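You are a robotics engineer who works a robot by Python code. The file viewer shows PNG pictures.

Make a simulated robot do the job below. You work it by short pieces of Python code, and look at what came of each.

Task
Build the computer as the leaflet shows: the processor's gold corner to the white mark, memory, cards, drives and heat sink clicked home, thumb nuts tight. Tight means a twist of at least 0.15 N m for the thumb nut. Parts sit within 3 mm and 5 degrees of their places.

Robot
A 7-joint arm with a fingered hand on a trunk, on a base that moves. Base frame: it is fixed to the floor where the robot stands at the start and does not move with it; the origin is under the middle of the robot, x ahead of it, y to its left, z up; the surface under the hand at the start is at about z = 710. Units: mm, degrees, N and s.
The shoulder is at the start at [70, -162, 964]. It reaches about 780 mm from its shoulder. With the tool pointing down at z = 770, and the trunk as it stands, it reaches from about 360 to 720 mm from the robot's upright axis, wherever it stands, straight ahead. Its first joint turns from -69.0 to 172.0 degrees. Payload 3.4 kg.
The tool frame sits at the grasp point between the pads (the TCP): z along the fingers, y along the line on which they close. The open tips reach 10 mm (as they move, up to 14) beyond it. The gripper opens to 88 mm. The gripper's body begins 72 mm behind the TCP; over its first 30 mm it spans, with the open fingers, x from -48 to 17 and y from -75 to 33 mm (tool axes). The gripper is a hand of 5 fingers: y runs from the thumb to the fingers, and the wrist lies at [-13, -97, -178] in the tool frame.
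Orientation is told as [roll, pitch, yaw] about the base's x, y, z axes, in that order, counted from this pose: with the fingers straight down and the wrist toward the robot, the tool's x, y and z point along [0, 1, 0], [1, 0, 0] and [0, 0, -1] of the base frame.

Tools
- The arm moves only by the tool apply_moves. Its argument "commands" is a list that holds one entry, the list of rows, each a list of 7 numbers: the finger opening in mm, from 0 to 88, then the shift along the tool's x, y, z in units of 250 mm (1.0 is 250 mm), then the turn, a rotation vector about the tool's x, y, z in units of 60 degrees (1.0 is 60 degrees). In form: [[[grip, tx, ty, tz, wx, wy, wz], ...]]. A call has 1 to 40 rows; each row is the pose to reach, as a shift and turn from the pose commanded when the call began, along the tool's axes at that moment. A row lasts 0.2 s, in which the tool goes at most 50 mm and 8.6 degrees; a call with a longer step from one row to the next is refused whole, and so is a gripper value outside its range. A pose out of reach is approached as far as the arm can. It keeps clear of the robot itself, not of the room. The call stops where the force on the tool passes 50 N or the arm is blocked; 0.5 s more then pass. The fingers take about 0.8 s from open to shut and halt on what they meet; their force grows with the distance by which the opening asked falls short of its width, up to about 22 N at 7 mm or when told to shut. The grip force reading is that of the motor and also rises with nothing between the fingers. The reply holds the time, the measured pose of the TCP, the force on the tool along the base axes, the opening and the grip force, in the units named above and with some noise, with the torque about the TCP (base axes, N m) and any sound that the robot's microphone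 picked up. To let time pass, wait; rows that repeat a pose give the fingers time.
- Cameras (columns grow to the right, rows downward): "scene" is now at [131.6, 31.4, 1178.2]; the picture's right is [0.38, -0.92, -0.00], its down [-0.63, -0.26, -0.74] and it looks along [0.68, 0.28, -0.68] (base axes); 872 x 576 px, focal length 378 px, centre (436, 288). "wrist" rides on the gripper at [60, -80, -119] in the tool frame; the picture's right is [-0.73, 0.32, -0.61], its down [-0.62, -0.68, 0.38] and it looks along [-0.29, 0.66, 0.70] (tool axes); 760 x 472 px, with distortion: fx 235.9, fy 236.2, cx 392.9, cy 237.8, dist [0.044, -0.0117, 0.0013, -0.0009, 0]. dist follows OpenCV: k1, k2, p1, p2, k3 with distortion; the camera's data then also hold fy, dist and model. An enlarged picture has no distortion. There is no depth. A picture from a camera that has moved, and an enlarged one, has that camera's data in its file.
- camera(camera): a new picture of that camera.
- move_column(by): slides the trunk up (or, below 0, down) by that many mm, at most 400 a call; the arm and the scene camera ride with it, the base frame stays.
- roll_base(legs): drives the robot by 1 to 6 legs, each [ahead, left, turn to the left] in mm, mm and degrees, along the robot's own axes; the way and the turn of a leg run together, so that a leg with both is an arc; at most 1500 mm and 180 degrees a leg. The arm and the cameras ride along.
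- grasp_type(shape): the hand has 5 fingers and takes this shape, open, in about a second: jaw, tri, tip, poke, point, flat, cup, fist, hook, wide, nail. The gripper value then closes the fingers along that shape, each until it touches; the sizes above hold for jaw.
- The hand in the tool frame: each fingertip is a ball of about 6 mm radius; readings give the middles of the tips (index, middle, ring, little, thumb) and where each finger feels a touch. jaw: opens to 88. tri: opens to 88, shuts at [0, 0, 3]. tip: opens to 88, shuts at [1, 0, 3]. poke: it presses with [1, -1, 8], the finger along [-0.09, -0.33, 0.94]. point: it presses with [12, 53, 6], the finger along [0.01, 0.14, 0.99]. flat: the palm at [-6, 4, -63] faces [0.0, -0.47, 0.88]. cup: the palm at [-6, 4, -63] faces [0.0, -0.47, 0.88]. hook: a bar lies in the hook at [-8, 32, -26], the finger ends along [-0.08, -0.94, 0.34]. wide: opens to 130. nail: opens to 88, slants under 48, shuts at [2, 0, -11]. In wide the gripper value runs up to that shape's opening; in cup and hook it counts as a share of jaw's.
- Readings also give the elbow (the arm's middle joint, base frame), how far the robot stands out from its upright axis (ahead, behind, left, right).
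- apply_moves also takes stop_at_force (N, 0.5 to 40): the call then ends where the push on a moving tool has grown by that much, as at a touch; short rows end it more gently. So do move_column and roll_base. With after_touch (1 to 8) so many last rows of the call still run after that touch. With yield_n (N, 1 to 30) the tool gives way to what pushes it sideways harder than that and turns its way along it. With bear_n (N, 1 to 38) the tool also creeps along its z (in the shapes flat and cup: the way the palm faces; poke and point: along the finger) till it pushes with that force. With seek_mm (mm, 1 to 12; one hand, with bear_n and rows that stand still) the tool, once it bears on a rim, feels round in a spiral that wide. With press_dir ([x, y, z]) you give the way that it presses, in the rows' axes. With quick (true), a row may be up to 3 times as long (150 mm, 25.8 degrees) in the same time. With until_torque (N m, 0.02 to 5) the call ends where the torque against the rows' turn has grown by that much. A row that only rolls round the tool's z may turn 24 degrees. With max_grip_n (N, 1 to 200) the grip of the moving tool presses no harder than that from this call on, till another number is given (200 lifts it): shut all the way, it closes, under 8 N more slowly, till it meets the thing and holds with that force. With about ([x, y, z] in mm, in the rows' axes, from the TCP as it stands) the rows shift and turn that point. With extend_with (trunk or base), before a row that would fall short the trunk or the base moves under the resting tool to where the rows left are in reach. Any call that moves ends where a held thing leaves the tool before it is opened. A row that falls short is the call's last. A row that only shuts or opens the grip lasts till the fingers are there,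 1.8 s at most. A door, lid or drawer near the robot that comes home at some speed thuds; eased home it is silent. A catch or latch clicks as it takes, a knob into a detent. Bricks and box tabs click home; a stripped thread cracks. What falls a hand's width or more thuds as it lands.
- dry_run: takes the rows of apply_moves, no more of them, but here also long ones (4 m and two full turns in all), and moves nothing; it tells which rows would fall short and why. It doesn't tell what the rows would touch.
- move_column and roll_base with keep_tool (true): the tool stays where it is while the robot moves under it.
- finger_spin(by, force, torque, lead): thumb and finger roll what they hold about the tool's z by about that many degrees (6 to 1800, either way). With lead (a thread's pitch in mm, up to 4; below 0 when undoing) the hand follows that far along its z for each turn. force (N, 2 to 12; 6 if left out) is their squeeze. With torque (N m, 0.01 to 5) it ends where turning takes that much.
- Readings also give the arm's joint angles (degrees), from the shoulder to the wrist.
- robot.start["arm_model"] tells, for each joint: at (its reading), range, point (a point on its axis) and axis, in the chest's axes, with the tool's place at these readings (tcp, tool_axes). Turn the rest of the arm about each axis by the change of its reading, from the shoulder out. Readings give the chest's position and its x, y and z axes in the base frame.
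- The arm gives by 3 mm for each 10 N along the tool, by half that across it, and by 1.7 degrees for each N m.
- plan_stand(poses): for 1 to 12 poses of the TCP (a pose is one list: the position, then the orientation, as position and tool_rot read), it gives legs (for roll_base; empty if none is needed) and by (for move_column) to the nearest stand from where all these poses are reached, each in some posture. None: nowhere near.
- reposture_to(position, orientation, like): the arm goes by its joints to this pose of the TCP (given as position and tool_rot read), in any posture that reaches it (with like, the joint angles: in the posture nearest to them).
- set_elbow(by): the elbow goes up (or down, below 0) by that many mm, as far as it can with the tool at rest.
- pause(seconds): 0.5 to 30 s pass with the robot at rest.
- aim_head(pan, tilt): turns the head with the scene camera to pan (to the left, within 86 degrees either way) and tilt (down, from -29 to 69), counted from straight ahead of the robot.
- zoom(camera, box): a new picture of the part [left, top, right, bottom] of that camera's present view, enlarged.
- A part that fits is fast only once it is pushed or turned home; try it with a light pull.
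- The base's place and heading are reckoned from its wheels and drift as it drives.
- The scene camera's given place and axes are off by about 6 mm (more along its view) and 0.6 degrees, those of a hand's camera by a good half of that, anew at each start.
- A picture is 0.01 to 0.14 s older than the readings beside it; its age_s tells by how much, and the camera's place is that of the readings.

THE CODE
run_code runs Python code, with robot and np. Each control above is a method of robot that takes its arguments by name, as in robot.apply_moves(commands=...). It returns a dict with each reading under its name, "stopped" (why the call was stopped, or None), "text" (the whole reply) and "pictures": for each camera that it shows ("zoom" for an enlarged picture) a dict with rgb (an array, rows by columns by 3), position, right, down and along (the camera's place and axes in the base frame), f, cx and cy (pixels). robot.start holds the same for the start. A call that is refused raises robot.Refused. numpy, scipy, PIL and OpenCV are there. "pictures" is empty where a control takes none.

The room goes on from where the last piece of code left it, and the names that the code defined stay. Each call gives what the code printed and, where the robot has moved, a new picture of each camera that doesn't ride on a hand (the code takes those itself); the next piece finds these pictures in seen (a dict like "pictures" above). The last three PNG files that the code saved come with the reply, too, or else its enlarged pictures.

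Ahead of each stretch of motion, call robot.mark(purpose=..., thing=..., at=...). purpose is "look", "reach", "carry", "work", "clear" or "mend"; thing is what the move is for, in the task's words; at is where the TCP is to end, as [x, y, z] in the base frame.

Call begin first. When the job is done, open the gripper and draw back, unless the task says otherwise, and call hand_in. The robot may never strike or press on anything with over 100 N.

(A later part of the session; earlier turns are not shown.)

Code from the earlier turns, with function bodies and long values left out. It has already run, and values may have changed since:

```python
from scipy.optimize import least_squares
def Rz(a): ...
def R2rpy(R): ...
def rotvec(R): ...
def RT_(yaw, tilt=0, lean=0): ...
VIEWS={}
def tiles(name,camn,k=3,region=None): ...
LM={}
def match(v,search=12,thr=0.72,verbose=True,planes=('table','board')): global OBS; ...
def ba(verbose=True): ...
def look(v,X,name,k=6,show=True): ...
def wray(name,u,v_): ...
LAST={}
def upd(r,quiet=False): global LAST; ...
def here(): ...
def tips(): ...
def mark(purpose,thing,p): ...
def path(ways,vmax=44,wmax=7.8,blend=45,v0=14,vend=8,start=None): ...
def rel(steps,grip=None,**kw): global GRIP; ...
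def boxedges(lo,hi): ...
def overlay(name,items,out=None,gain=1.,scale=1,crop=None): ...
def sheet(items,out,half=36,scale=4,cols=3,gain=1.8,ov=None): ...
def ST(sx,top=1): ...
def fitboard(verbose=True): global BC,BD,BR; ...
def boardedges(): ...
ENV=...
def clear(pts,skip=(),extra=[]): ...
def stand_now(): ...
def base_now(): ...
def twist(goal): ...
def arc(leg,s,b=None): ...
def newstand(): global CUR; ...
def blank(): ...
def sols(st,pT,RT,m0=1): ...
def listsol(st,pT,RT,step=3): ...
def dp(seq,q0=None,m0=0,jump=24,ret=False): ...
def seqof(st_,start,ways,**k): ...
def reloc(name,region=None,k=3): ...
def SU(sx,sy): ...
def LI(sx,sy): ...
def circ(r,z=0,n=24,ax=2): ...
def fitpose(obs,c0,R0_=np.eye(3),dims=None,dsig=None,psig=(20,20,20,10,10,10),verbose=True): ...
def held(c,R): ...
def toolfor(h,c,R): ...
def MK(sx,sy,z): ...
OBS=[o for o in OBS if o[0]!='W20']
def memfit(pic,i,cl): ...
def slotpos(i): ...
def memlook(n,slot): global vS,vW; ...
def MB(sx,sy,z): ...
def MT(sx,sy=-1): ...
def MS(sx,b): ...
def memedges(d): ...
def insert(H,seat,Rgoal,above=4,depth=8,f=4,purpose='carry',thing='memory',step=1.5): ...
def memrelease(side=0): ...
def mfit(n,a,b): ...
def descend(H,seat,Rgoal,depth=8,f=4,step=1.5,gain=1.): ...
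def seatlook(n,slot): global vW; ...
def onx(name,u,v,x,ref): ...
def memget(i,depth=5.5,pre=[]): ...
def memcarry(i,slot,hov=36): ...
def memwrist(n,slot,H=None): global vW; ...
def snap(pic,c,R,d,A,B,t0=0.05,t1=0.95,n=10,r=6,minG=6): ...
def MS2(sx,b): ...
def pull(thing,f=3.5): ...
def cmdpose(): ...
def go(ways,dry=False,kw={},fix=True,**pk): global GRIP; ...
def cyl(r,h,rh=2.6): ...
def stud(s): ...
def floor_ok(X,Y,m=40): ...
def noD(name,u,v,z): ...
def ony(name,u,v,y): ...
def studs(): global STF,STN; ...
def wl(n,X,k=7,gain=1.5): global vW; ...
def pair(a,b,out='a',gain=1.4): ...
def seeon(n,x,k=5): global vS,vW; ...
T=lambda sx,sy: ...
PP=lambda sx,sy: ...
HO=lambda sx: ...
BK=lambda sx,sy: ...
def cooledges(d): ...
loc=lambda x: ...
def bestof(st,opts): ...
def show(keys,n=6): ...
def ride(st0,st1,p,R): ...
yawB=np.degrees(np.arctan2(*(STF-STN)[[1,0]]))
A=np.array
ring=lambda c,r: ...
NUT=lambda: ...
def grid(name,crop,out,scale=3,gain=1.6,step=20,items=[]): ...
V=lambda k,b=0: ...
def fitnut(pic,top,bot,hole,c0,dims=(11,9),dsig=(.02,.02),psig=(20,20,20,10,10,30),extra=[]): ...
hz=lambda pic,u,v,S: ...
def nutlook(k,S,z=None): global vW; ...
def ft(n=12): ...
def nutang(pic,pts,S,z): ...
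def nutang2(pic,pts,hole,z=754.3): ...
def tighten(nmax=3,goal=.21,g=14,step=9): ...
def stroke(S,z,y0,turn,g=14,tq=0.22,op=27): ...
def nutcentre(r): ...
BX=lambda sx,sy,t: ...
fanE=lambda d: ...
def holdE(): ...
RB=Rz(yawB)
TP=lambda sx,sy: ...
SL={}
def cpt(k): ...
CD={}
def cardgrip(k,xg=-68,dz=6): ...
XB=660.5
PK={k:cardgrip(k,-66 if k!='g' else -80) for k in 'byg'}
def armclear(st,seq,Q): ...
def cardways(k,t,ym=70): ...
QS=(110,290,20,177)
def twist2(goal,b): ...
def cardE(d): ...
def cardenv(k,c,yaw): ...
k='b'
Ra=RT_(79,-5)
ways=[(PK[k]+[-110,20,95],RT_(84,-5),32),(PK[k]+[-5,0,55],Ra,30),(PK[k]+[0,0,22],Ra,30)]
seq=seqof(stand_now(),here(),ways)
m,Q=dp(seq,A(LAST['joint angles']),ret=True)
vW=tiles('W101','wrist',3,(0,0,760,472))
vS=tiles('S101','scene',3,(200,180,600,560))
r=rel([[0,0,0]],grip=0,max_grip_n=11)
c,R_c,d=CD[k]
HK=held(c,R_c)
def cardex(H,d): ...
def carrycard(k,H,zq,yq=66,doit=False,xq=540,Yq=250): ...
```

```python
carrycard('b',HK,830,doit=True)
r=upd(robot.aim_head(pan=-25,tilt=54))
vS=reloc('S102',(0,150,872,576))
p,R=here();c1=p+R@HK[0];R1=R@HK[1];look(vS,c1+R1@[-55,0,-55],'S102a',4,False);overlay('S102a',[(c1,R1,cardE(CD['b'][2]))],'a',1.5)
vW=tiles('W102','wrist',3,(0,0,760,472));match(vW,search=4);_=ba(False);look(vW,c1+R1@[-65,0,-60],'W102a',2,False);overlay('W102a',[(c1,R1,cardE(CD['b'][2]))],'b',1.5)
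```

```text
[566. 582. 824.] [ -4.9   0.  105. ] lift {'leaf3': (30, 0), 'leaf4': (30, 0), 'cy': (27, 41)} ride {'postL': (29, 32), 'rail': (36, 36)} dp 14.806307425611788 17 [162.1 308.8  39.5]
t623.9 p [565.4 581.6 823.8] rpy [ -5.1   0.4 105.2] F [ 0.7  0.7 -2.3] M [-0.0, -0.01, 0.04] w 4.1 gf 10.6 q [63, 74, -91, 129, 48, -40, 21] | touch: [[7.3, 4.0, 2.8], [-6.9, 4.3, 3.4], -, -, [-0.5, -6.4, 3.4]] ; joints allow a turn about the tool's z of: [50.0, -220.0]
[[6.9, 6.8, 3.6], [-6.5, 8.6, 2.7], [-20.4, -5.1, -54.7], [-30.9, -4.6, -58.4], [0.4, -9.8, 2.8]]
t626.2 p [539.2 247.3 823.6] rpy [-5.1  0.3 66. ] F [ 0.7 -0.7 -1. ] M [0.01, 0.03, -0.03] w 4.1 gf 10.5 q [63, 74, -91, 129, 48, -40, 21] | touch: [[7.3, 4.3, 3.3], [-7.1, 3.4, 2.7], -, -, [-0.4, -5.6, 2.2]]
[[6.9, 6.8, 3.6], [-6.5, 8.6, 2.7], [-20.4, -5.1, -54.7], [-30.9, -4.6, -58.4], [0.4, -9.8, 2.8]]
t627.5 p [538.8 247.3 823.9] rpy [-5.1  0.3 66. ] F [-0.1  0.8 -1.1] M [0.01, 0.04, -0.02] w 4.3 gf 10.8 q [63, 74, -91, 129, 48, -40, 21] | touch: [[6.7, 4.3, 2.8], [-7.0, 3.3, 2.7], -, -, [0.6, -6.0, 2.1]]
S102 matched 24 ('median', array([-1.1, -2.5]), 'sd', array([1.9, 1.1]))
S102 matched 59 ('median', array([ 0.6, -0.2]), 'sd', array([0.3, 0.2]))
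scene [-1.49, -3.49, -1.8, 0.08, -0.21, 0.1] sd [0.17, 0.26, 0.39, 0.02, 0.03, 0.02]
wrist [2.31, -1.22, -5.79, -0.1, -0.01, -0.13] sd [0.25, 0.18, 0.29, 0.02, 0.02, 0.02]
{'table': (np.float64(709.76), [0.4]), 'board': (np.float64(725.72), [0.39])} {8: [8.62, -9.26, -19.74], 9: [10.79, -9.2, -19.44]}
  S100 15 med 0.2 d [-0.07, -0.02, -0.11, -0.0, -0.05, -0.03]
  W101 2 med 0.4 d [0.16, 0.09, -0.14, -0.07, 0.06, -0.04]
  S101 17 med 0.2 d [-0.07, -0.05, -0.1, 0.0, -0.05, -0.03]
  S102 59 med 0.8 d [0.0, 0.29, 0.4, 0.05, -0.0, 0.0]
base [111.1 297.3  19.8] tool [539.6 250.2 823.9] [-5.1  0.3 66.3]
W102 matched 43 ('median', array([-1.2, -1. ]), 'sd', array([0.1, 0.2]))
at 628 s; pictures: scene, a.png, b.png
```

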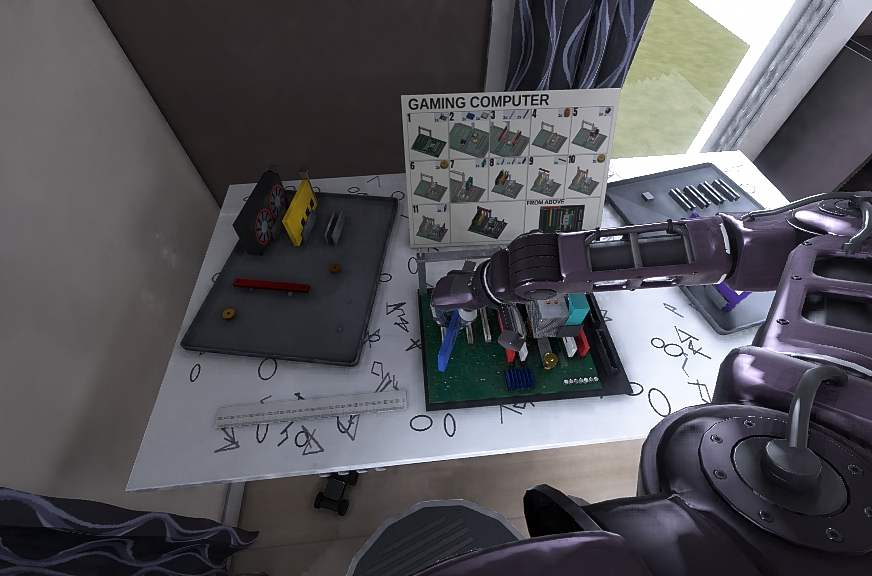

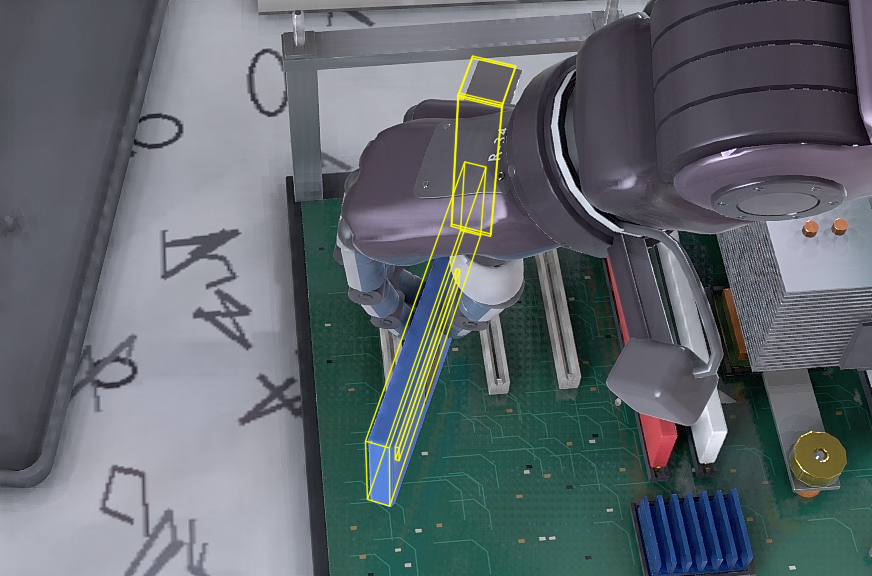

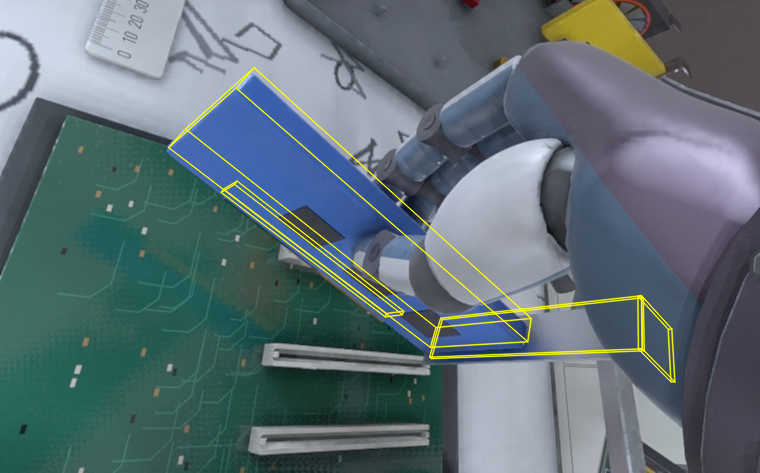

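```python
def boardshift(vn_):
    global OBS
    v=VIEWS[vn_];keep=list(OBS);out=match(v,search=5,verbose=False);OBS=keep
    res={}
    for pl in('table','board'):
        o=A([x for x in out if LM[int(x[0])]['plane']==pl])
        if len(o)<3: continue
        X=A([LM[int(k_)]['X'][:2] for k_ in o[:,0]])-[570,120]
        f=lambda x:(o[:,1:3]-x[:2]-np.radians(x[2])*np.c_[-X[:,1],X[:,0]]).ravel()
        s=least_squares(f,[0,0,0],loss='soft_l1',f_scale=.15);res[pl]=s.x;print(vn_,pl,len(o),np.round(s.x,2).tolist(),'rms',round(np.median(np.abs(s.fun)),2))
    return res
for n_ in ('S58','S80','S81','S97','S102','W97','W102'): boardshift(n_)
```

```text
S58 table 28 [0.03, -0.01, -0.0] rms 0.02
S58 board 61 [-0.02, -0.02, -0.0] rms 0.02
S80 table 31 [0.04, -0.01, -0.0] rms 0.02
S80 board 44 [-0.01, 0.0, 0.01] rms 0.02
S81 table 25 [0.05, -0.02, -0.0] rms 0.03
S81 board 44 [-0.02, 0.0, 0.0] rms 0.02
S97 table 27 [-0.39, 0.04, 0.03] rms 0.04
S97 board 44 [0.36, 0.05, 0.12] rms 0.02
S102 table 24 [-0.53, 0.08, -0.04] rms 0.09
S102 board 35 [0.18, 0.04, 0.05] rms 0.02
W97 table 13 [-0.62, -0.1, -0.08] rms 0.05
W97 board 28 [0.03, -0.02, 0.0] rms 0.02
W102 table 12 [-0.4, -0.01, -0.05] rms 0.06
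W102 board 31 [0.01, -0.01, 0.0] rms 0.02
at 628 s; pictures: none, as the robot has not moved
```

```python
def fine(v,search=4):
    global OBS
    match(v,search=search,verbose=False)
    nb=sum(1 for o in OBS if o[0]==v['name'] and LM[o[1]]['plane']=='board');nt=sum(1 for o in OBS if o[0]==v['name'] and LM[o[1]]['plane']=='table')
    if nb>=10: OBS=[o for o in OBS if not(o[0]==v['name'] and LM[o[1]]['plane']=='table')]
    elif nb>0 and nt>0: OBS=[(o[0],o[1],o[2],.3) if (o[0]==v['name'] and LM[o[1]]['plane']=='table') else o for o in OBS]
    rep=ba(False);print(v['name'],'board',nb,'table',nt,'med',round(np.median(rep[v['name']]),2) if v['name'] in rep else None,'d',np.round(v['d'],2).tolist())
def reloc(name,region=None,k=3):
    global OBS
    v=tiles(name,'scene',k,region);o=match(v,search=25,planes=('table',),thr=.75,verbose=False);ba(False);fine(v);fitboard(False);print('base',base_now(),'tool',here()[0],R2rpy(here()[1]));return v
for n_ in ('W95','W97','S97','S100','S101','S102','W102'): fine(VIEWS[n_])
fitboard(False);print(here()[0],base_now())
grid('W102a',(140,40,680,400),'a',1.9,1.7,step=40);grid('S102a',(330,30,560,530),'b',2,1.6)
```

```text
W95 board 1 table 7 med 0.74 d [0.0, 0.08, 0.21, 0.02, -0.01, -0.11]
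W97 board 28 table 13 med 0.25 d [-0.18, -0.11, -0.36, -0.01, -0.03, 0.05]
S97 board 44 table 27 med 0.22 d [-0.04, 0.08, -0.12, -0.06, 0.02, 0.06]
S100 board 0 table 15 med 0.17 d [-0.07, -0.02, -0.1, -0.0, -0.05, -0.03]
S101 board 0 table 17 med 0.18 d [-0.08, -0.04, -0.09, 0.0, -0.05, -0.04]
S102 board 35 table 24 med 0.15 d [0.05, 0.05, 0.02, -0.03, 0.06, 0.02]
W102 board 31 table 12 med 0.19 d [0.17, -0.07, -0.08, 0.05, 0.02, -0.01]
[540.5 250.9 823.9] [112.1 298.   19.8]
at 628 s; pictures: a.png, b.png
```

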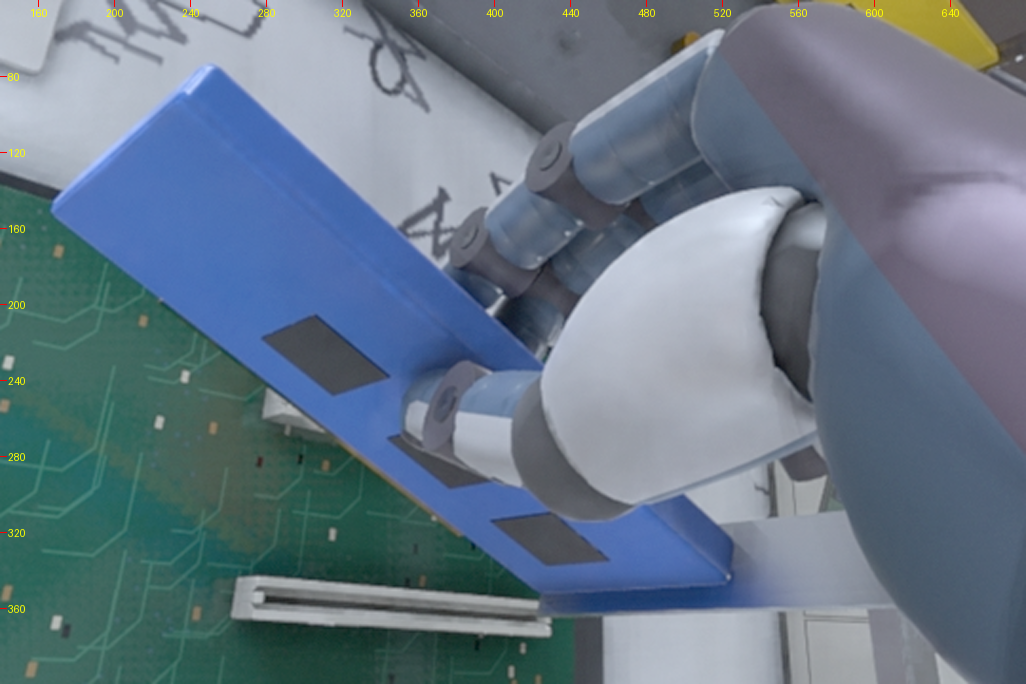

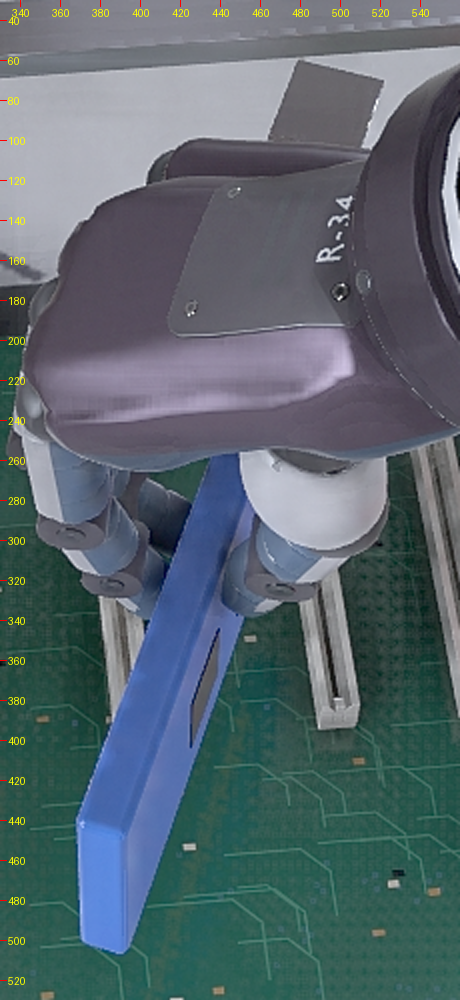

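```python
CB=lambda sx,sy,t:(lambda d:A([-d[2]*(sx<0),sy*d[3],-d[4] if t else -d[5]]))   # body corner: sx -1 near/+1 far, sy left/right, t top/bottom
def fitcard(k,c,R,pts,lines,r=4,dsig=(.1,.3,.5,.2,.4,.6,.5),it=2):
    d=CD[k][2]
    if pts: c,R,d=fitpose(pts,c,R,dims=CD[k][2],dsig=dsig,verbose=False)
    for i in range(it):
        obs=list(pts)
        for pic,a_,b_,t0,t1 in lines: obs+=snap(pic,c,R,d,a_,b_,t0,t1,n=5,r=r if i==0 else 3)
        c,R,d=fitpose(obs,c,R,dims=CD[k][2],dsig=dsig,verbose=(i==it-1))
    return c,R,d
p,R=here();c1=p+R@HK[0];R1=R@HK[1]
pts=[('S102a',479,60,cpt('FL')),('S102a',521,70,cpt('FR')),('W102a',524,346,cpt('fTR')),('W102a',424,363,cpt('Bot'))]
c1,R1,_=fitpose(pts+[('S102a',367,439,CB(-1,1,1)),('S102a',393,446,CB(-1,-1,1)),('S102a',393,507,CB(-1,-1,0)),('W102a',251,72,CB(-1,1,1)),('W102a',165,151,CB(-1,-1,0))],c1,R1,dims=CD['b'][2])
LN=lambda W,S:[(W,CB(-1,-1,0),CB(1,-1,0),.03,.25),(W,CB(-1,-1,0),CB(1,-1,0),.85,.97),(W,CB(-1,1,1),CB(1,1,1),.03,.25),(W,CB(-1,-1,0),CB(-1,-1,1),.1,.9),(W,cpt('Bot'),cpt('NR'),.05,.75),(S,CB(-1,1,1),CB(1,1,1),.03,.35),(S,CB(-1,1,0),CB(-1,1,1),.1,.9),(S,CB(-1,-1,0),CB(1,-1,0),.03,.45)]
c2,R2,d2=fitcard('b',c1,R1,pts,LN('W102a','S102a'))
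HK=held(c2,R2);print(HK[0],np.degrees(rotvec(Rz(-R2rpy(R)[2]+90)@R2)))
overlay('W102a',[(c2,R2,cardE(d2))],'a',1.6,1.5,(140,40,700,400));overlay('S102a',[(c2,R2,cardE(d2))],'b',1.6,1.6,(330,30,560,530))
```

```text
c [601.8 222.5 871.2] rot [-0.12, 0.67, -0.49] dims [  8.9  21.4 134.    4.6  41.7  91.6  90.4] sd [0.35, 0.26, 0.36, 0.2, 0.22, 0.11, 0.0, 0.0, 0.0, 0.0, 0.0, 0.0, 0.0] res [1.4 0.8 5.  1.3 3.9 3.2 1.1 1.8 0.3]
c [600.7 223.5 872.5] rot [0.13, -0.14, 0.07] dims [  9.   21.3 134.    4.5  41.6  91.3  90.6] sd [0.75, 0.3, 0.61, 0.3, 0.48, 0.25, 0.1, 0.28, 0.46, 0.19, 0.32, 0.51, 0.44] res [0.9 0.5 2.9 4.9 1.4 0.9 0.3 0.9 2.2 0.1 0.  0.5 1.8 0.2 2.1 1.2 0.2 2. ]
[-70.2  -1.2 -42.5] [-2.6  0.6 -2.3]
at 628 s; pictures: a.png, b.png
```

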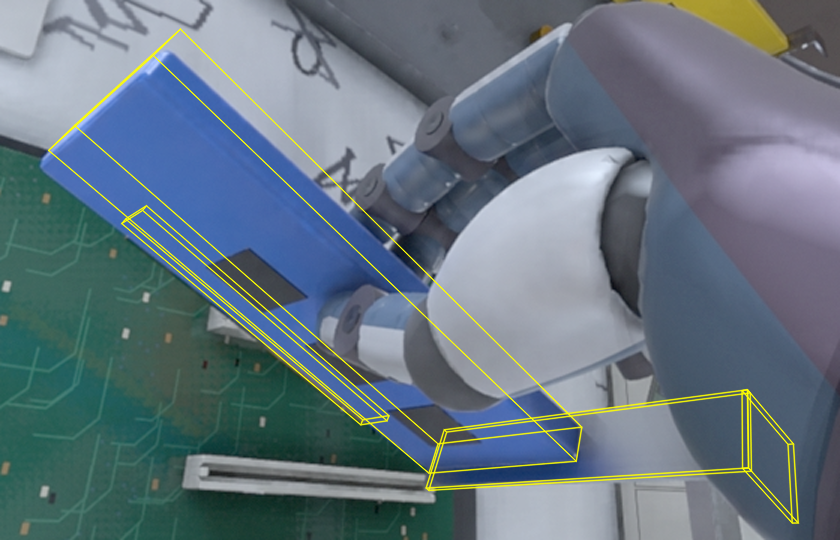

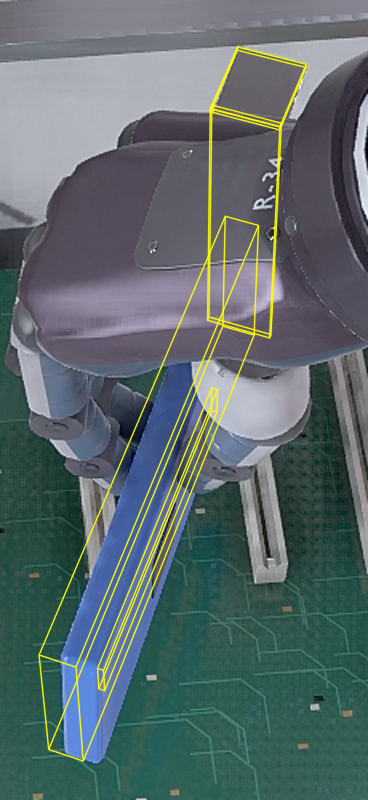

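```python
def fitcard(k,c,R,pts,lines,r=4,dsig=(.1,.3,.5,.2,.4,.6,.5),it=2):
    d=CD[k][2]
    for i in range(it):
        obs=list(pts)
        for pic,a_,b_,t0,t1 in lines: obs+=snap(pic,c,R,d,a_,b_,t0,t1,n=5,r=r if i==0 else 3)
        c,R,d=fitpose(obs,c,R,dims=CD[k][2],dsig=dsig,verbose=(i==it-1))
    return c,R,d
c2,R2,d2=fitcard('b',c1,R1,pts[:2]+pts[3:],LN('W102a','S102a'),r=5)
p,R=here();HK=held(c2,R2);print(HK[0],np.degrees(rotvec(Rz(-R2rpy(R)[2]+90)@R2)))
overlay('W102a',[(c2,R2,cardE(d2))],'a',1.6,1.5,(140,40,700,400));overlay('S102a',[(c2,R2,cardE(d2))],'b',1.6,1.6,(330,30,560,530))
```

```text
c [601.4 222.4 871.3] rot [0.12, -0.0, 0.04] dims [  8.9  21.3 134.4   4.7  41.6  91.2  90.6] sd [0.61, 0.25, 0.58, 0.27, 0.23, 0.13, 0.09, 0.26, 0.41, 0.12, 0.34, 0.46, 0.42] res [0.7 0.6 1.8 0.3 0.3 0.2 0.3 0.1 0.  0.6 0.6 0.1 0.1 0.4 0.4 0.  0.5 0.  2.2 0.4 0.4 0.1 0.2 3.6 2.3 0.7 0.4 3.  1.2 1.2 0.9 0.3 1.1 0.1 0.4 0.1 0.6
 0.8 0.1 0.2 0.1 0.  0.3]
[-71.2  -1.9 -41.2] [-1.4  0.8  0. ]
at 628 s; pictures: a.png, b.png
```

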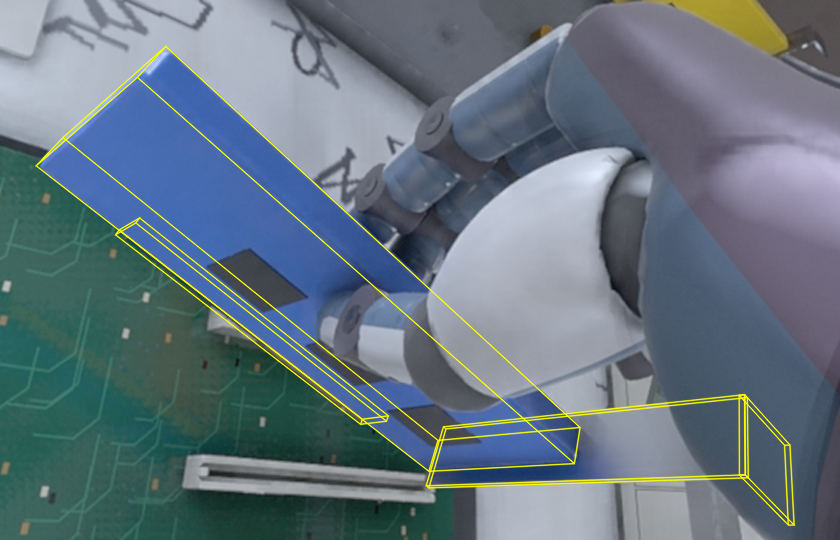

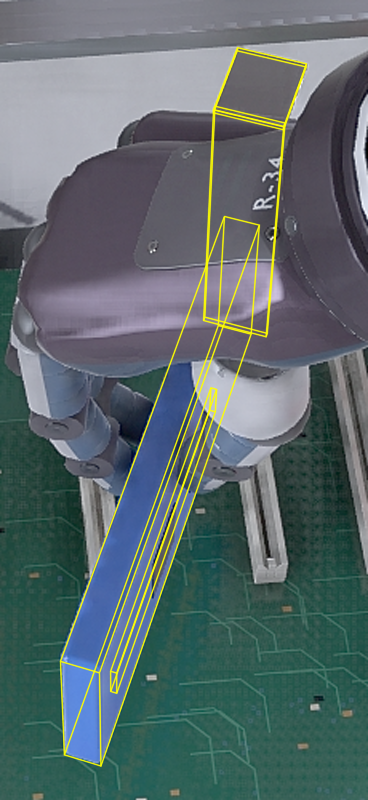

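```python
TG=A([-65,0,-102.2]);NM={'b':'blue card','y':'yellow card','g':'graphics card'}
def mouth(k): return A([595.5,SL[k][0][1],737.1])
def hovercard(k,H,up=6):
    Ht=(H[0]+H[1]@TG,H[1]);pt,Rt=toolfor(Ht,mouth(k)+[0,0,up],RB)
    ways=[(pt+[-8,4,24],Rt),(pt+[0,0,10],Rt),(pt,Rt)];pp=path(ways,blend=10,vend=4,vmax=30)
    print(clear(pp,skip=('c'+k,'k'+k),extra=cardex(H,CD[k][2])))
    mark('carry',NM[k],pt-[0,0,up+9]);return go(ways,blend=10,vend=4,vmax=30)
def seecard(k,H,n,ks=5):
    global vS,vW
    p,R=here();c=p+R@H[0];Rc=R@H[1]
    vS=tiles('S%d'%n,'scene',3,(150,230,700,500));fine(vS);look(vS,c+Rc@[-62,0,-52],'S%da'%n,ks,False)
    vW=tiles('W%d'%n,'wrist',3,(0,0,760,472));fine(vW);look(vW,c+Rc@[-65,0,-60],'W%da'%n,2,False)
    p,R=here();return p+R@H[0],R@H[1]
def slotE(): return boxedges([-46.6,-4.3,-11],[46.6,4.3,0])
CD['b']=(CD['b'][0],CD['b'][1],d2)
r=hovercard('b',HK);print(r['fingertips'])
c1,R1=seecard('b',HK,103)
E=[(c1,R1,cardE(d2)),(mouth('b'),RB,slotE())];overlay('W103a',E,'a',1.6,1.3);overlay('S103a',E,'b',1.6)
```

```text
{'rail': (5, 45), 's1': (23, 27), 'postR': (11, 31), 'cooler': (19, 6)}
t629.1 p [594.5 185.2 796.2] rpy [-5.9 -1.2 90. ] F [ 0.9  1.  -1.1] M [-0.03, -0.02, 0.0] w 4.3 gf 11.3 q [64, 76, -93, 103, 110, -36, -64] | touch: [[7.7, 4.3, 3.0], [-7.5, 3.9, 2.9], -, -, [1.2, -6.5, 3.0]] ; joints allow a turn about the tool's z of: [10.0, -170.0]
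[[6.9, 6.8, 3.6], [-7.3, 7.2, 3.1], [-20.8, -3.8, -55.1], [-30.9, -4.6, -58.4], [1.6, -10.0, 3.5]]
S103 board 44 table 25 med 0.24 d [0.07, 0.08, -0.04, -0.03, 0.05, 0.02]
W103 board 23 table 12 med 0.22 d [0.0, -0.07, 0.19, -0.01, 0.01, 0.05]
at 629 s; pictures: scene, a.png, b.png
```

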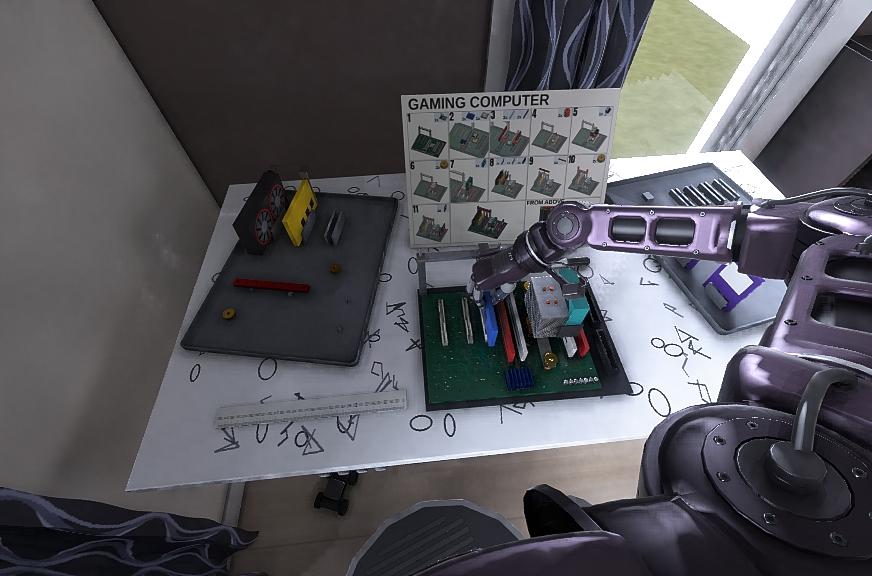

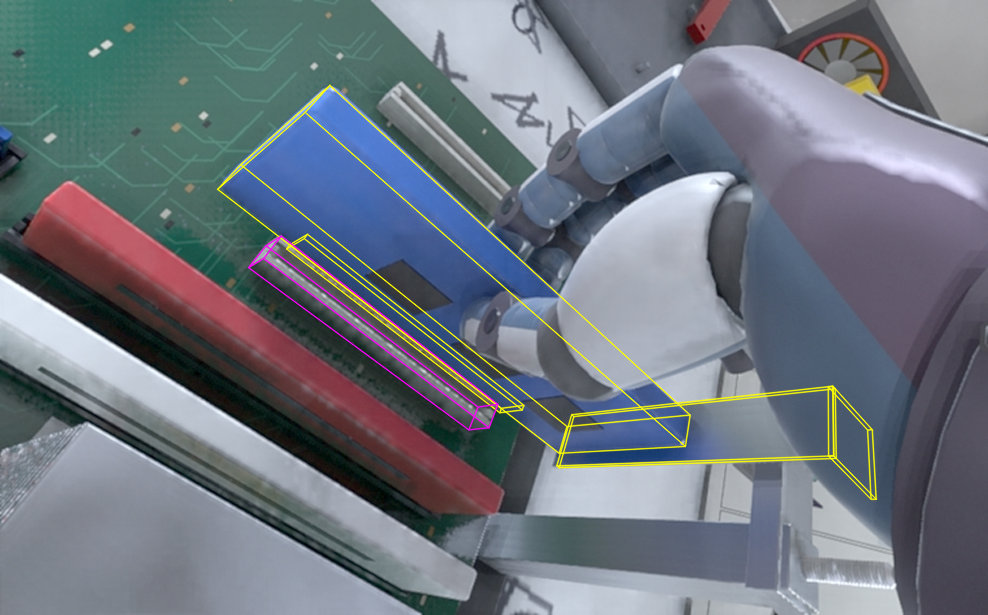

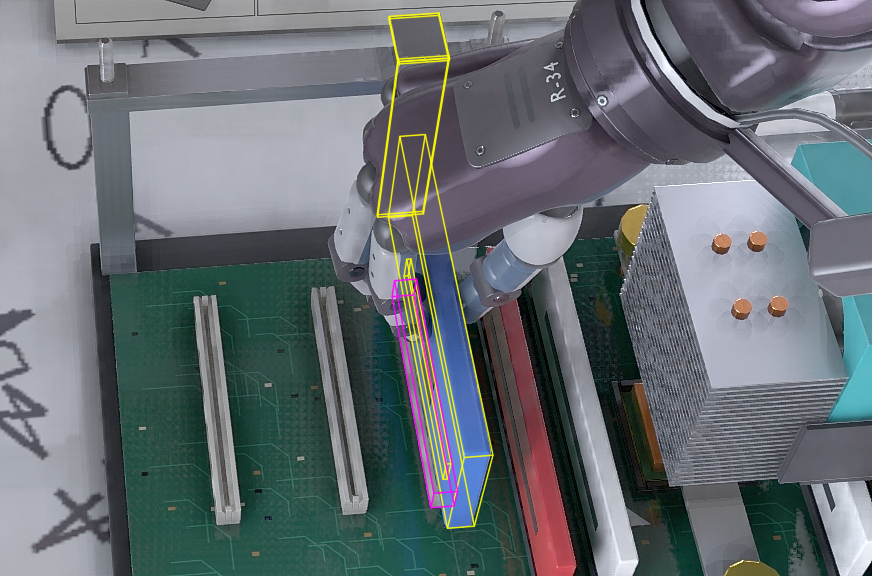

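```python
def LN2(W,S,left=True,blue=False):
    L=[(W,CB(-1,-1,0),CB(1,-1,0),.03,.15),(W,CB(-1,-1,0),CB(1,-1,0),.87,.97),(W,CB(-1,1,1),CB(1,1,1),.03,.25),(W,CB(-1,-1,0),CB(-1,-1,1),.1,.9),(W,cpt('Bot'),cpt('NR'),.05,.7)]
    L+=[(S,CB(-1,-1,1),CB(1,-1,1),.03,.33),(S,CB(-1,-1,0),CB(-1,-1,1),.1,.9),(S,CB(-1,1,0),CB(1,1,0),.02,.13),(S,CB(-1,1,0),CB(-1,-1,0),.3,.7),(S,cpt('FL'),cpt('FR'),.2,.8),(S,cpt('NL'),cpt('FL'),.3,.9),(S,cpt('NR'),cpt('FR'),.3,.9)]
    return L
c2,R2,d2=fitcard('b',c1,R1,[],LN2('W103a','S103a'),r=3)
print('tongue-mouth',c2+R2@TG-mouth('b'),'rot',np.round(np.degrees(rotvec(R2@RB.T)),2).tolist(),'pred',c1+R1@TG-mouth('b'),here()[0],cmdpose())
look(vW,mouth('b')+[-42,0,3],'W103b',8,False);look(vW,mouth('b')+[42,0,3],'W103c',8,False)
E=[(c2,R2,boxedges([-109.5,-.8,-102.2],[-20.5,.8,-91])),(mouth('b'),RB,slotE())]
overlay('W103b',E,'a',1.8);overlay('W103c',E,'b',1.8)
```

```text
c [661.  182.  844.2] rot [-0.01, -0.12, -0.05] dims [  9.   21.2 134.4   4.8  41.2  91.2  90.6] sd [0.36, 0.13, 0.38, 0.17, 0.18, 0.08, 0.09, 0.29, 0.27, 0.11, 0.41, 0.4, 0.5] res [0.5 0.  0.5 0.5 0.9 0.1 0.1 0.1 0.1 1.8 0.3 0.1 0.1 0.  0.  3.7 0.2 1.7 0.1 0.4 0.1 0.6 0.8 0.7 0.7 0.7 0.9 0.9 0.9 0.9 0.9 0.1 0.1 0.1 0.4 0.1 0.2
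 0.  0.  0.4 0.2 0.3 0.1 0.4 0.1 0.4 1.3 0.1 0.2 0.6 0.6 0.5 0.2 0.2 0.  0.2]
tongue-mouth [0.4 0.6 5. ] rot [0.17, 0.07, -0.31] pred [0.4 0.4 5.2] [594.5 185.3 796.2] [593.7 185.  797.2]
at 629 s; pictures: scene, a.png, b.png
```

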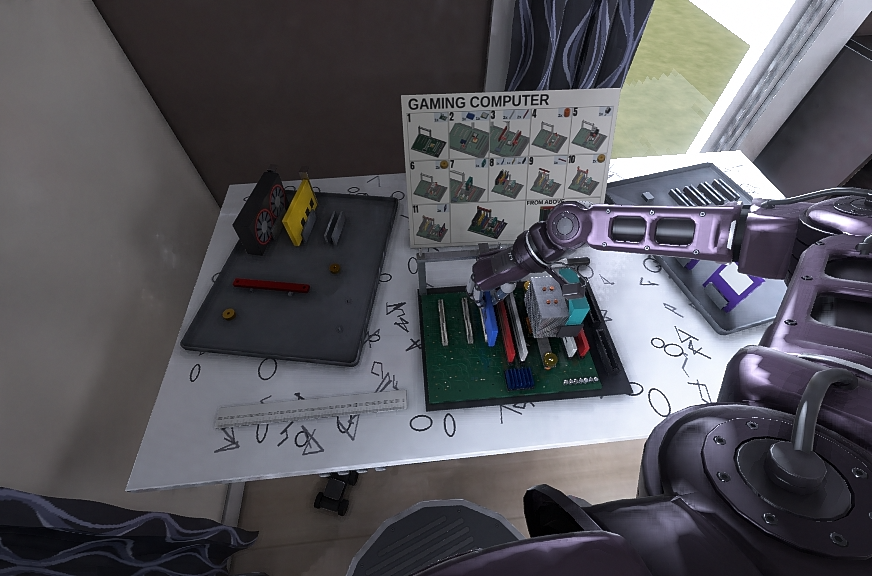

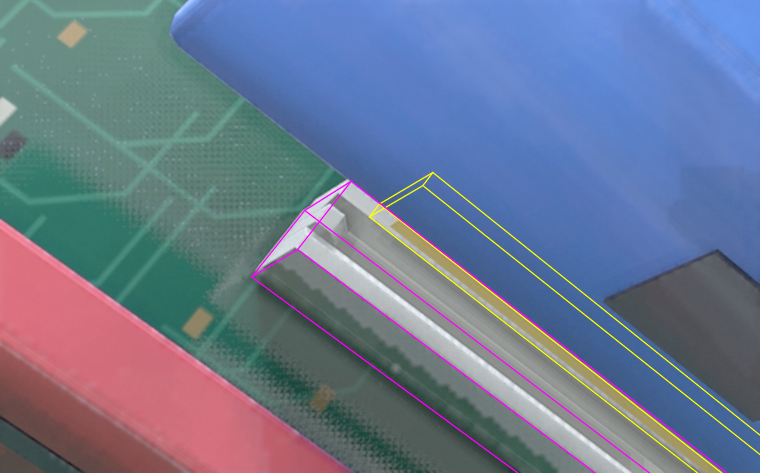

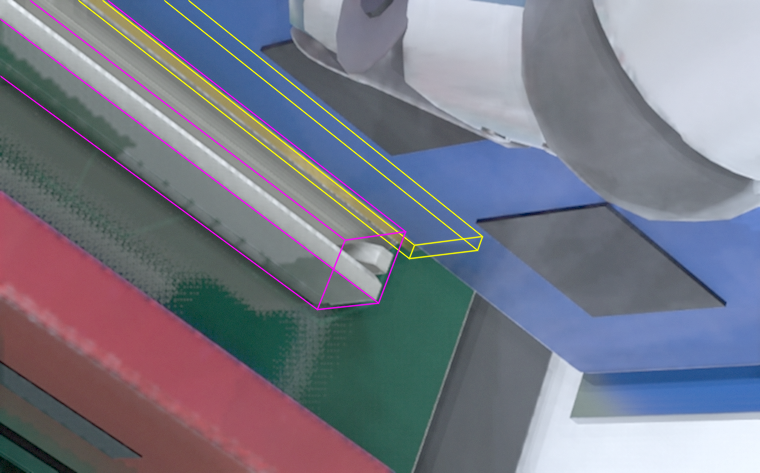

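```python
sheet([('W103b',(385,220)),('W103c',(395,240)),('W103b',(335,218)),('W103c',(370,258))],'a',half=45,scale=4,cols=2,gain=1.5)
def onplane_(pic,u,v,c,R,y):
    C,d=wray(pic,u,v);n=R[:,1];t=((c+n*y-C)@n)/(d@n);return np.round(R.T@(C+t*d-c),1)
print(onplane_('W103b',391,227,c2,R2,-.8))
```

```text
[-107.6   -0.8 -101.1]
at 629 s; pictures: a.png
```

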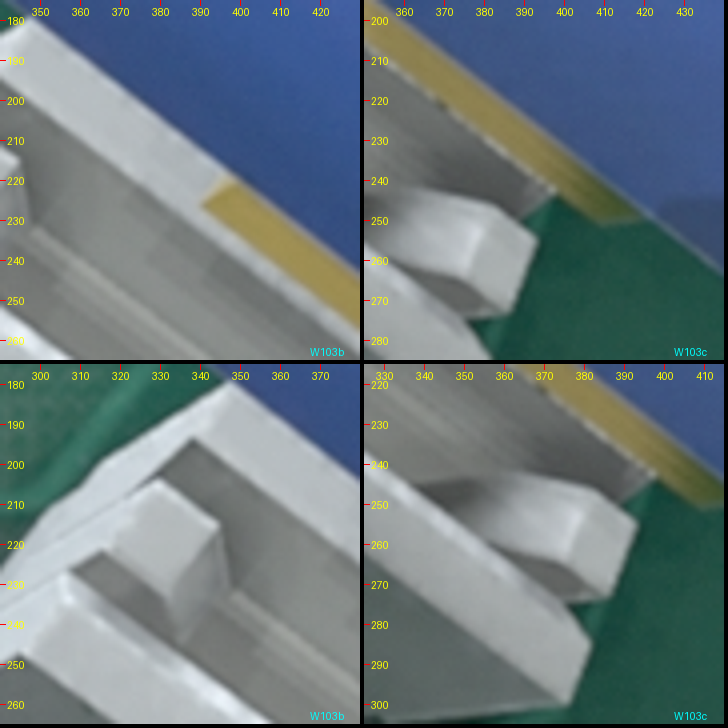

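```python
print(onplane_('W103c',410,251,c2,R2,-.8))
TG=A([-64.6,0,-101.6]);HK=held(c2,R2);Ht=(HK[0]+HK[1]@TG,HK[1])
mark('work',NM['b'],toolfor(Ht,mouth('b')-[0,0,9],RB)[0])
r=descend(Ht,mouth('b'),RB,depth=13,f=7,step=1.4,gain=.8);print(r['fingertips'])
p,R=here();print('bracket top',p+R@HK[0])
```

```text
[ -21.9   -0.8 -100.7]
to go [-0.9 -0.5 -5.6] [-0.2 -0.1  0.3]
t631.8 p [591.4 186.  788.9] rpy [-5.9 -1.2 89.9] F [-1.9 -0.5  1.7] M [-0.01, 0.01, -0.01] w 3.9 gf 11.1 q [63, 75, -93, 103, 110, -34, -65] | touch: [[7.5, 4.3, 4.4], [-6.4, 4.2, 2.8], -, -, [1.2, -5.6, 3.3]] ; joints allow a turn about the tool's z of: [10.0, -170.0] ; stopped in row 11: the force on the tool changed by as much as was asked; the commanded pose now lies on the row's line, as far along as the tool got
part - seat [-2.3  1.3 -1.7] [ 0.2  0.1 -0.3]
[[6.9, 6.8, 3.6], [-7.3, 7.2, 3.1], [-20.8, -3.8, -55.1], [-30.9, -4.6, -58.4], [1.6, -10.0, 3.5]]
bracket top [658.  182.6 836.9]
at 632 s; pictures: scene
```

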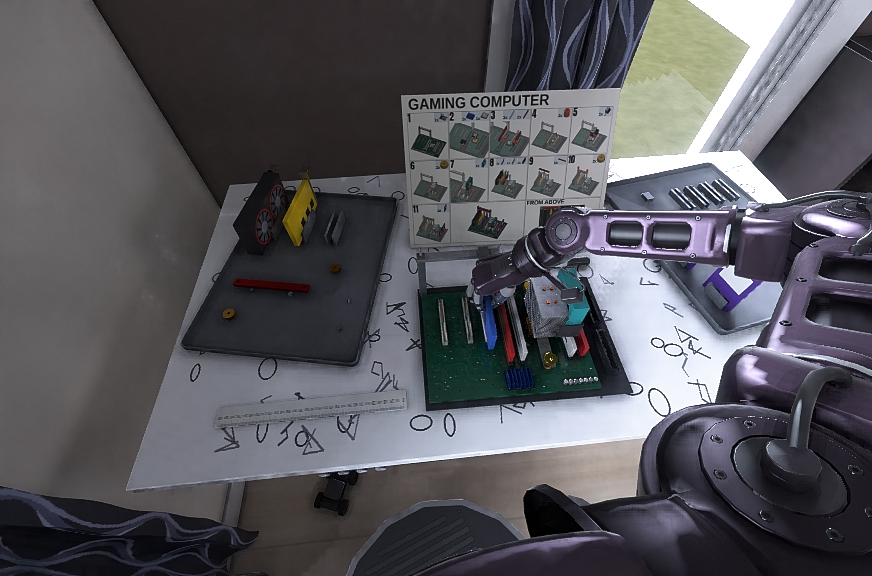

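```python
c1,R1=seecard('b',HK,104)
look(vW,mouth('b')+[-42,0,0],'W104b',8,False);look(vW,mouth('b')+[42,0,0],'W104c',8,False)
c2,R2,d2=fitcard('b',c1,R1,[],LN2('W104a','S104a'),r=6)
print('tongue-mouth',c2+R2@TG-mouth('b'),'rot',np.round(np.degrees(rotvec(R2@RB.T)),2).tolist(),'pred',c1+R1@TG-mouth('b'),here()[0],cmdpose())
E=[(c2,R2,cardE(d2)),(mouth('b'),RB,slotE())];overlay('W104a',E,'a',1.6,1.3);pair('W104b','W104c','b',1.6);overlay('S104a',E,'c',1.6)
```

```text
S104 board 44 table 25 med 0.26 d [0.07, 0.07, -0.0, -0.03, 0.06, 0.01]
W104 board 23 table 12 med 0.33 d [-0.04, 0.56, -0.29, -0.02, -0.05, -0.02]
c [656.5 182.6 838.4] rot [-0.06, -0.07, -0.02] dims [  9.   21.3 134.4   4.9  41.6  90.9  90.6] sd [0.33, 0.13, 0.35, 0.16, 0.17, 0.08, 0.08, 0.25, 0.23, 0.13, 0.33, 0.43, 0.5] res [0.5 0.1 0.9 0.9 0.1 0.  0.1 0.1 0.1 0.1 0.3 0.4 0.1 0.1 0.  0.1 0.9 0.4 0.7 0.6 0.8 0.3 0.4 0.4 0.3 1.1 0.8 0.8 0.8 0.8 1.9 1.8 1.6 1.3 1.3 0.1 0.1
 0.3 0.3 0.1 0.9 0.9 0.6 1.1 1.1 0.  0.2 0.2 0.2 0.2 0.9 0.9 0.9 0.5 0.3 0.  0.2 0.2 0.5 0. ]
tongue-mouth [-0.7  0.1 -2.2] rot [-0.6, -1.65, -0.53] pred [-2.2  0.9 -1.7] [591.5 185.6 788.9] [593.  184.2 787.4]
at 632 s; pictures: scene, a.png, b.png, c.png
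```

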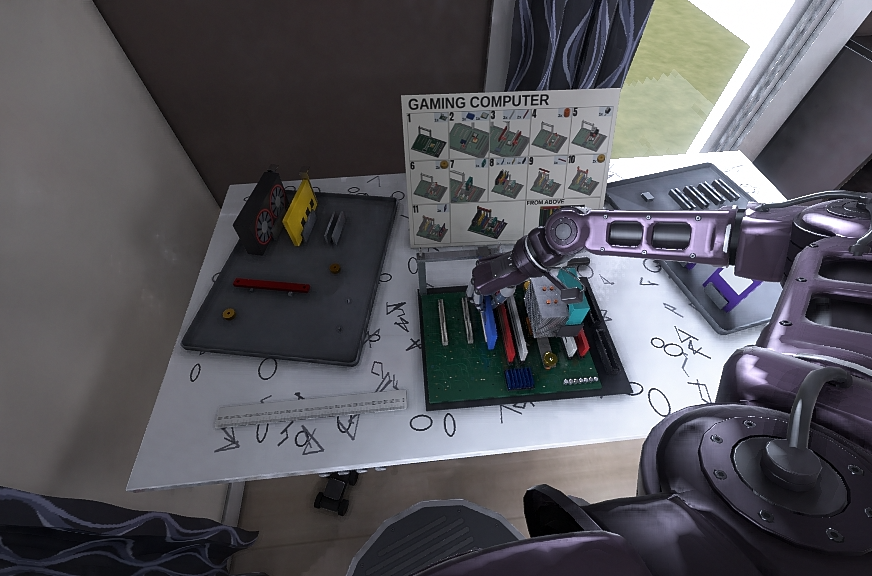

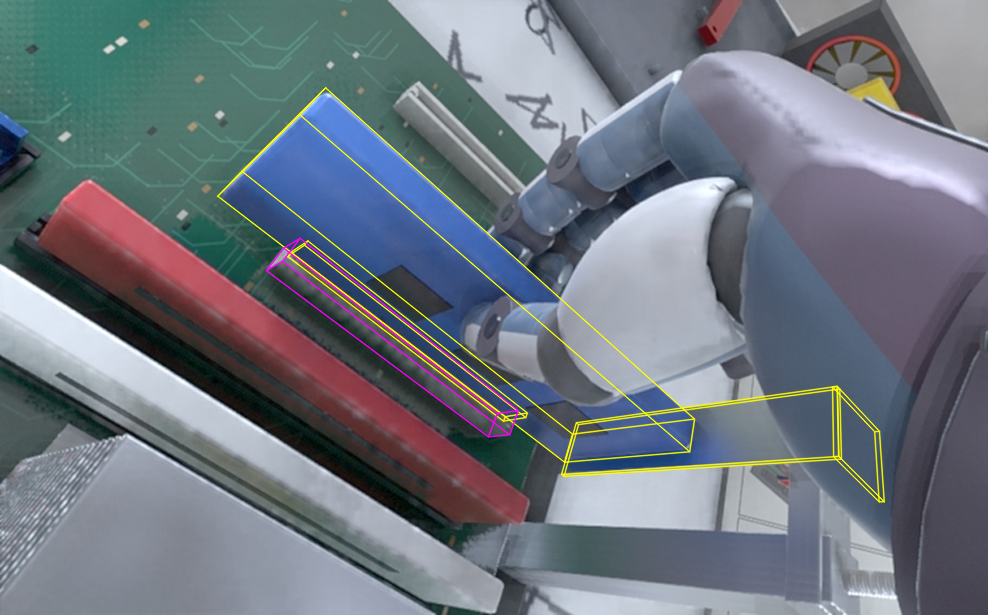

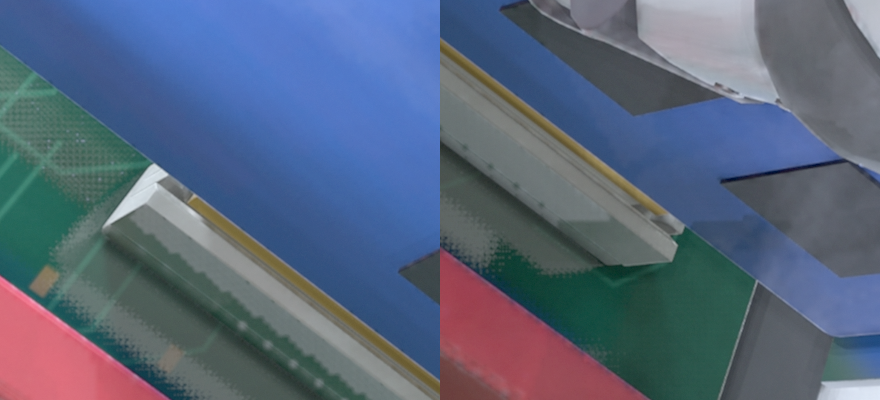

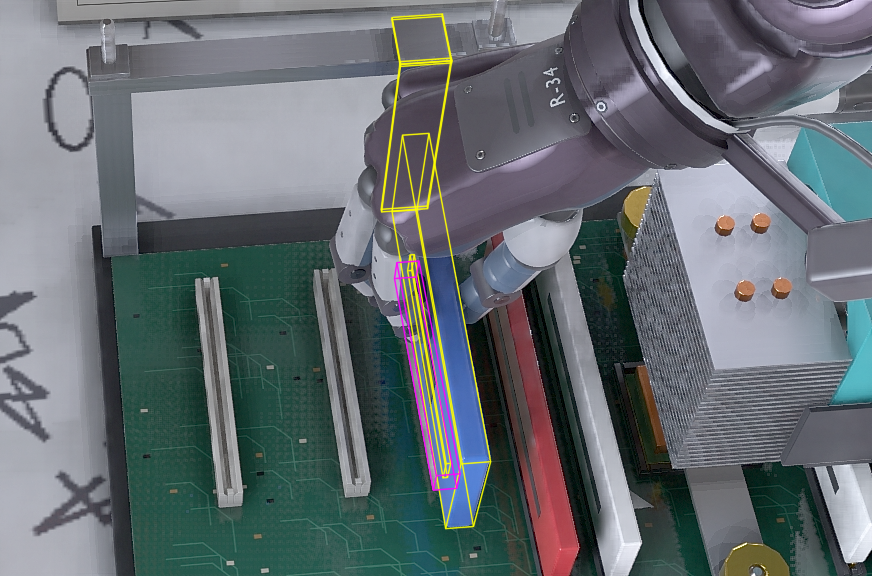

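```python
look(vW,mouth('b')+[44,0,0],'W104d',14,False);look(vW,mouth('b')+[-44,0,0],'W104e',14,False)
E=[(c2,R2,boxedges([-107.7,-.8,-101.1],[-21.5,.8,-91]))]
grid('W104d',(220,110,540,350),'a',3,1.7,items=E);grid('W104e',(220,110,540,350),'b',3,1.7,items=E)
```

```text
at 632 s; pictures: a.png, b.png
```

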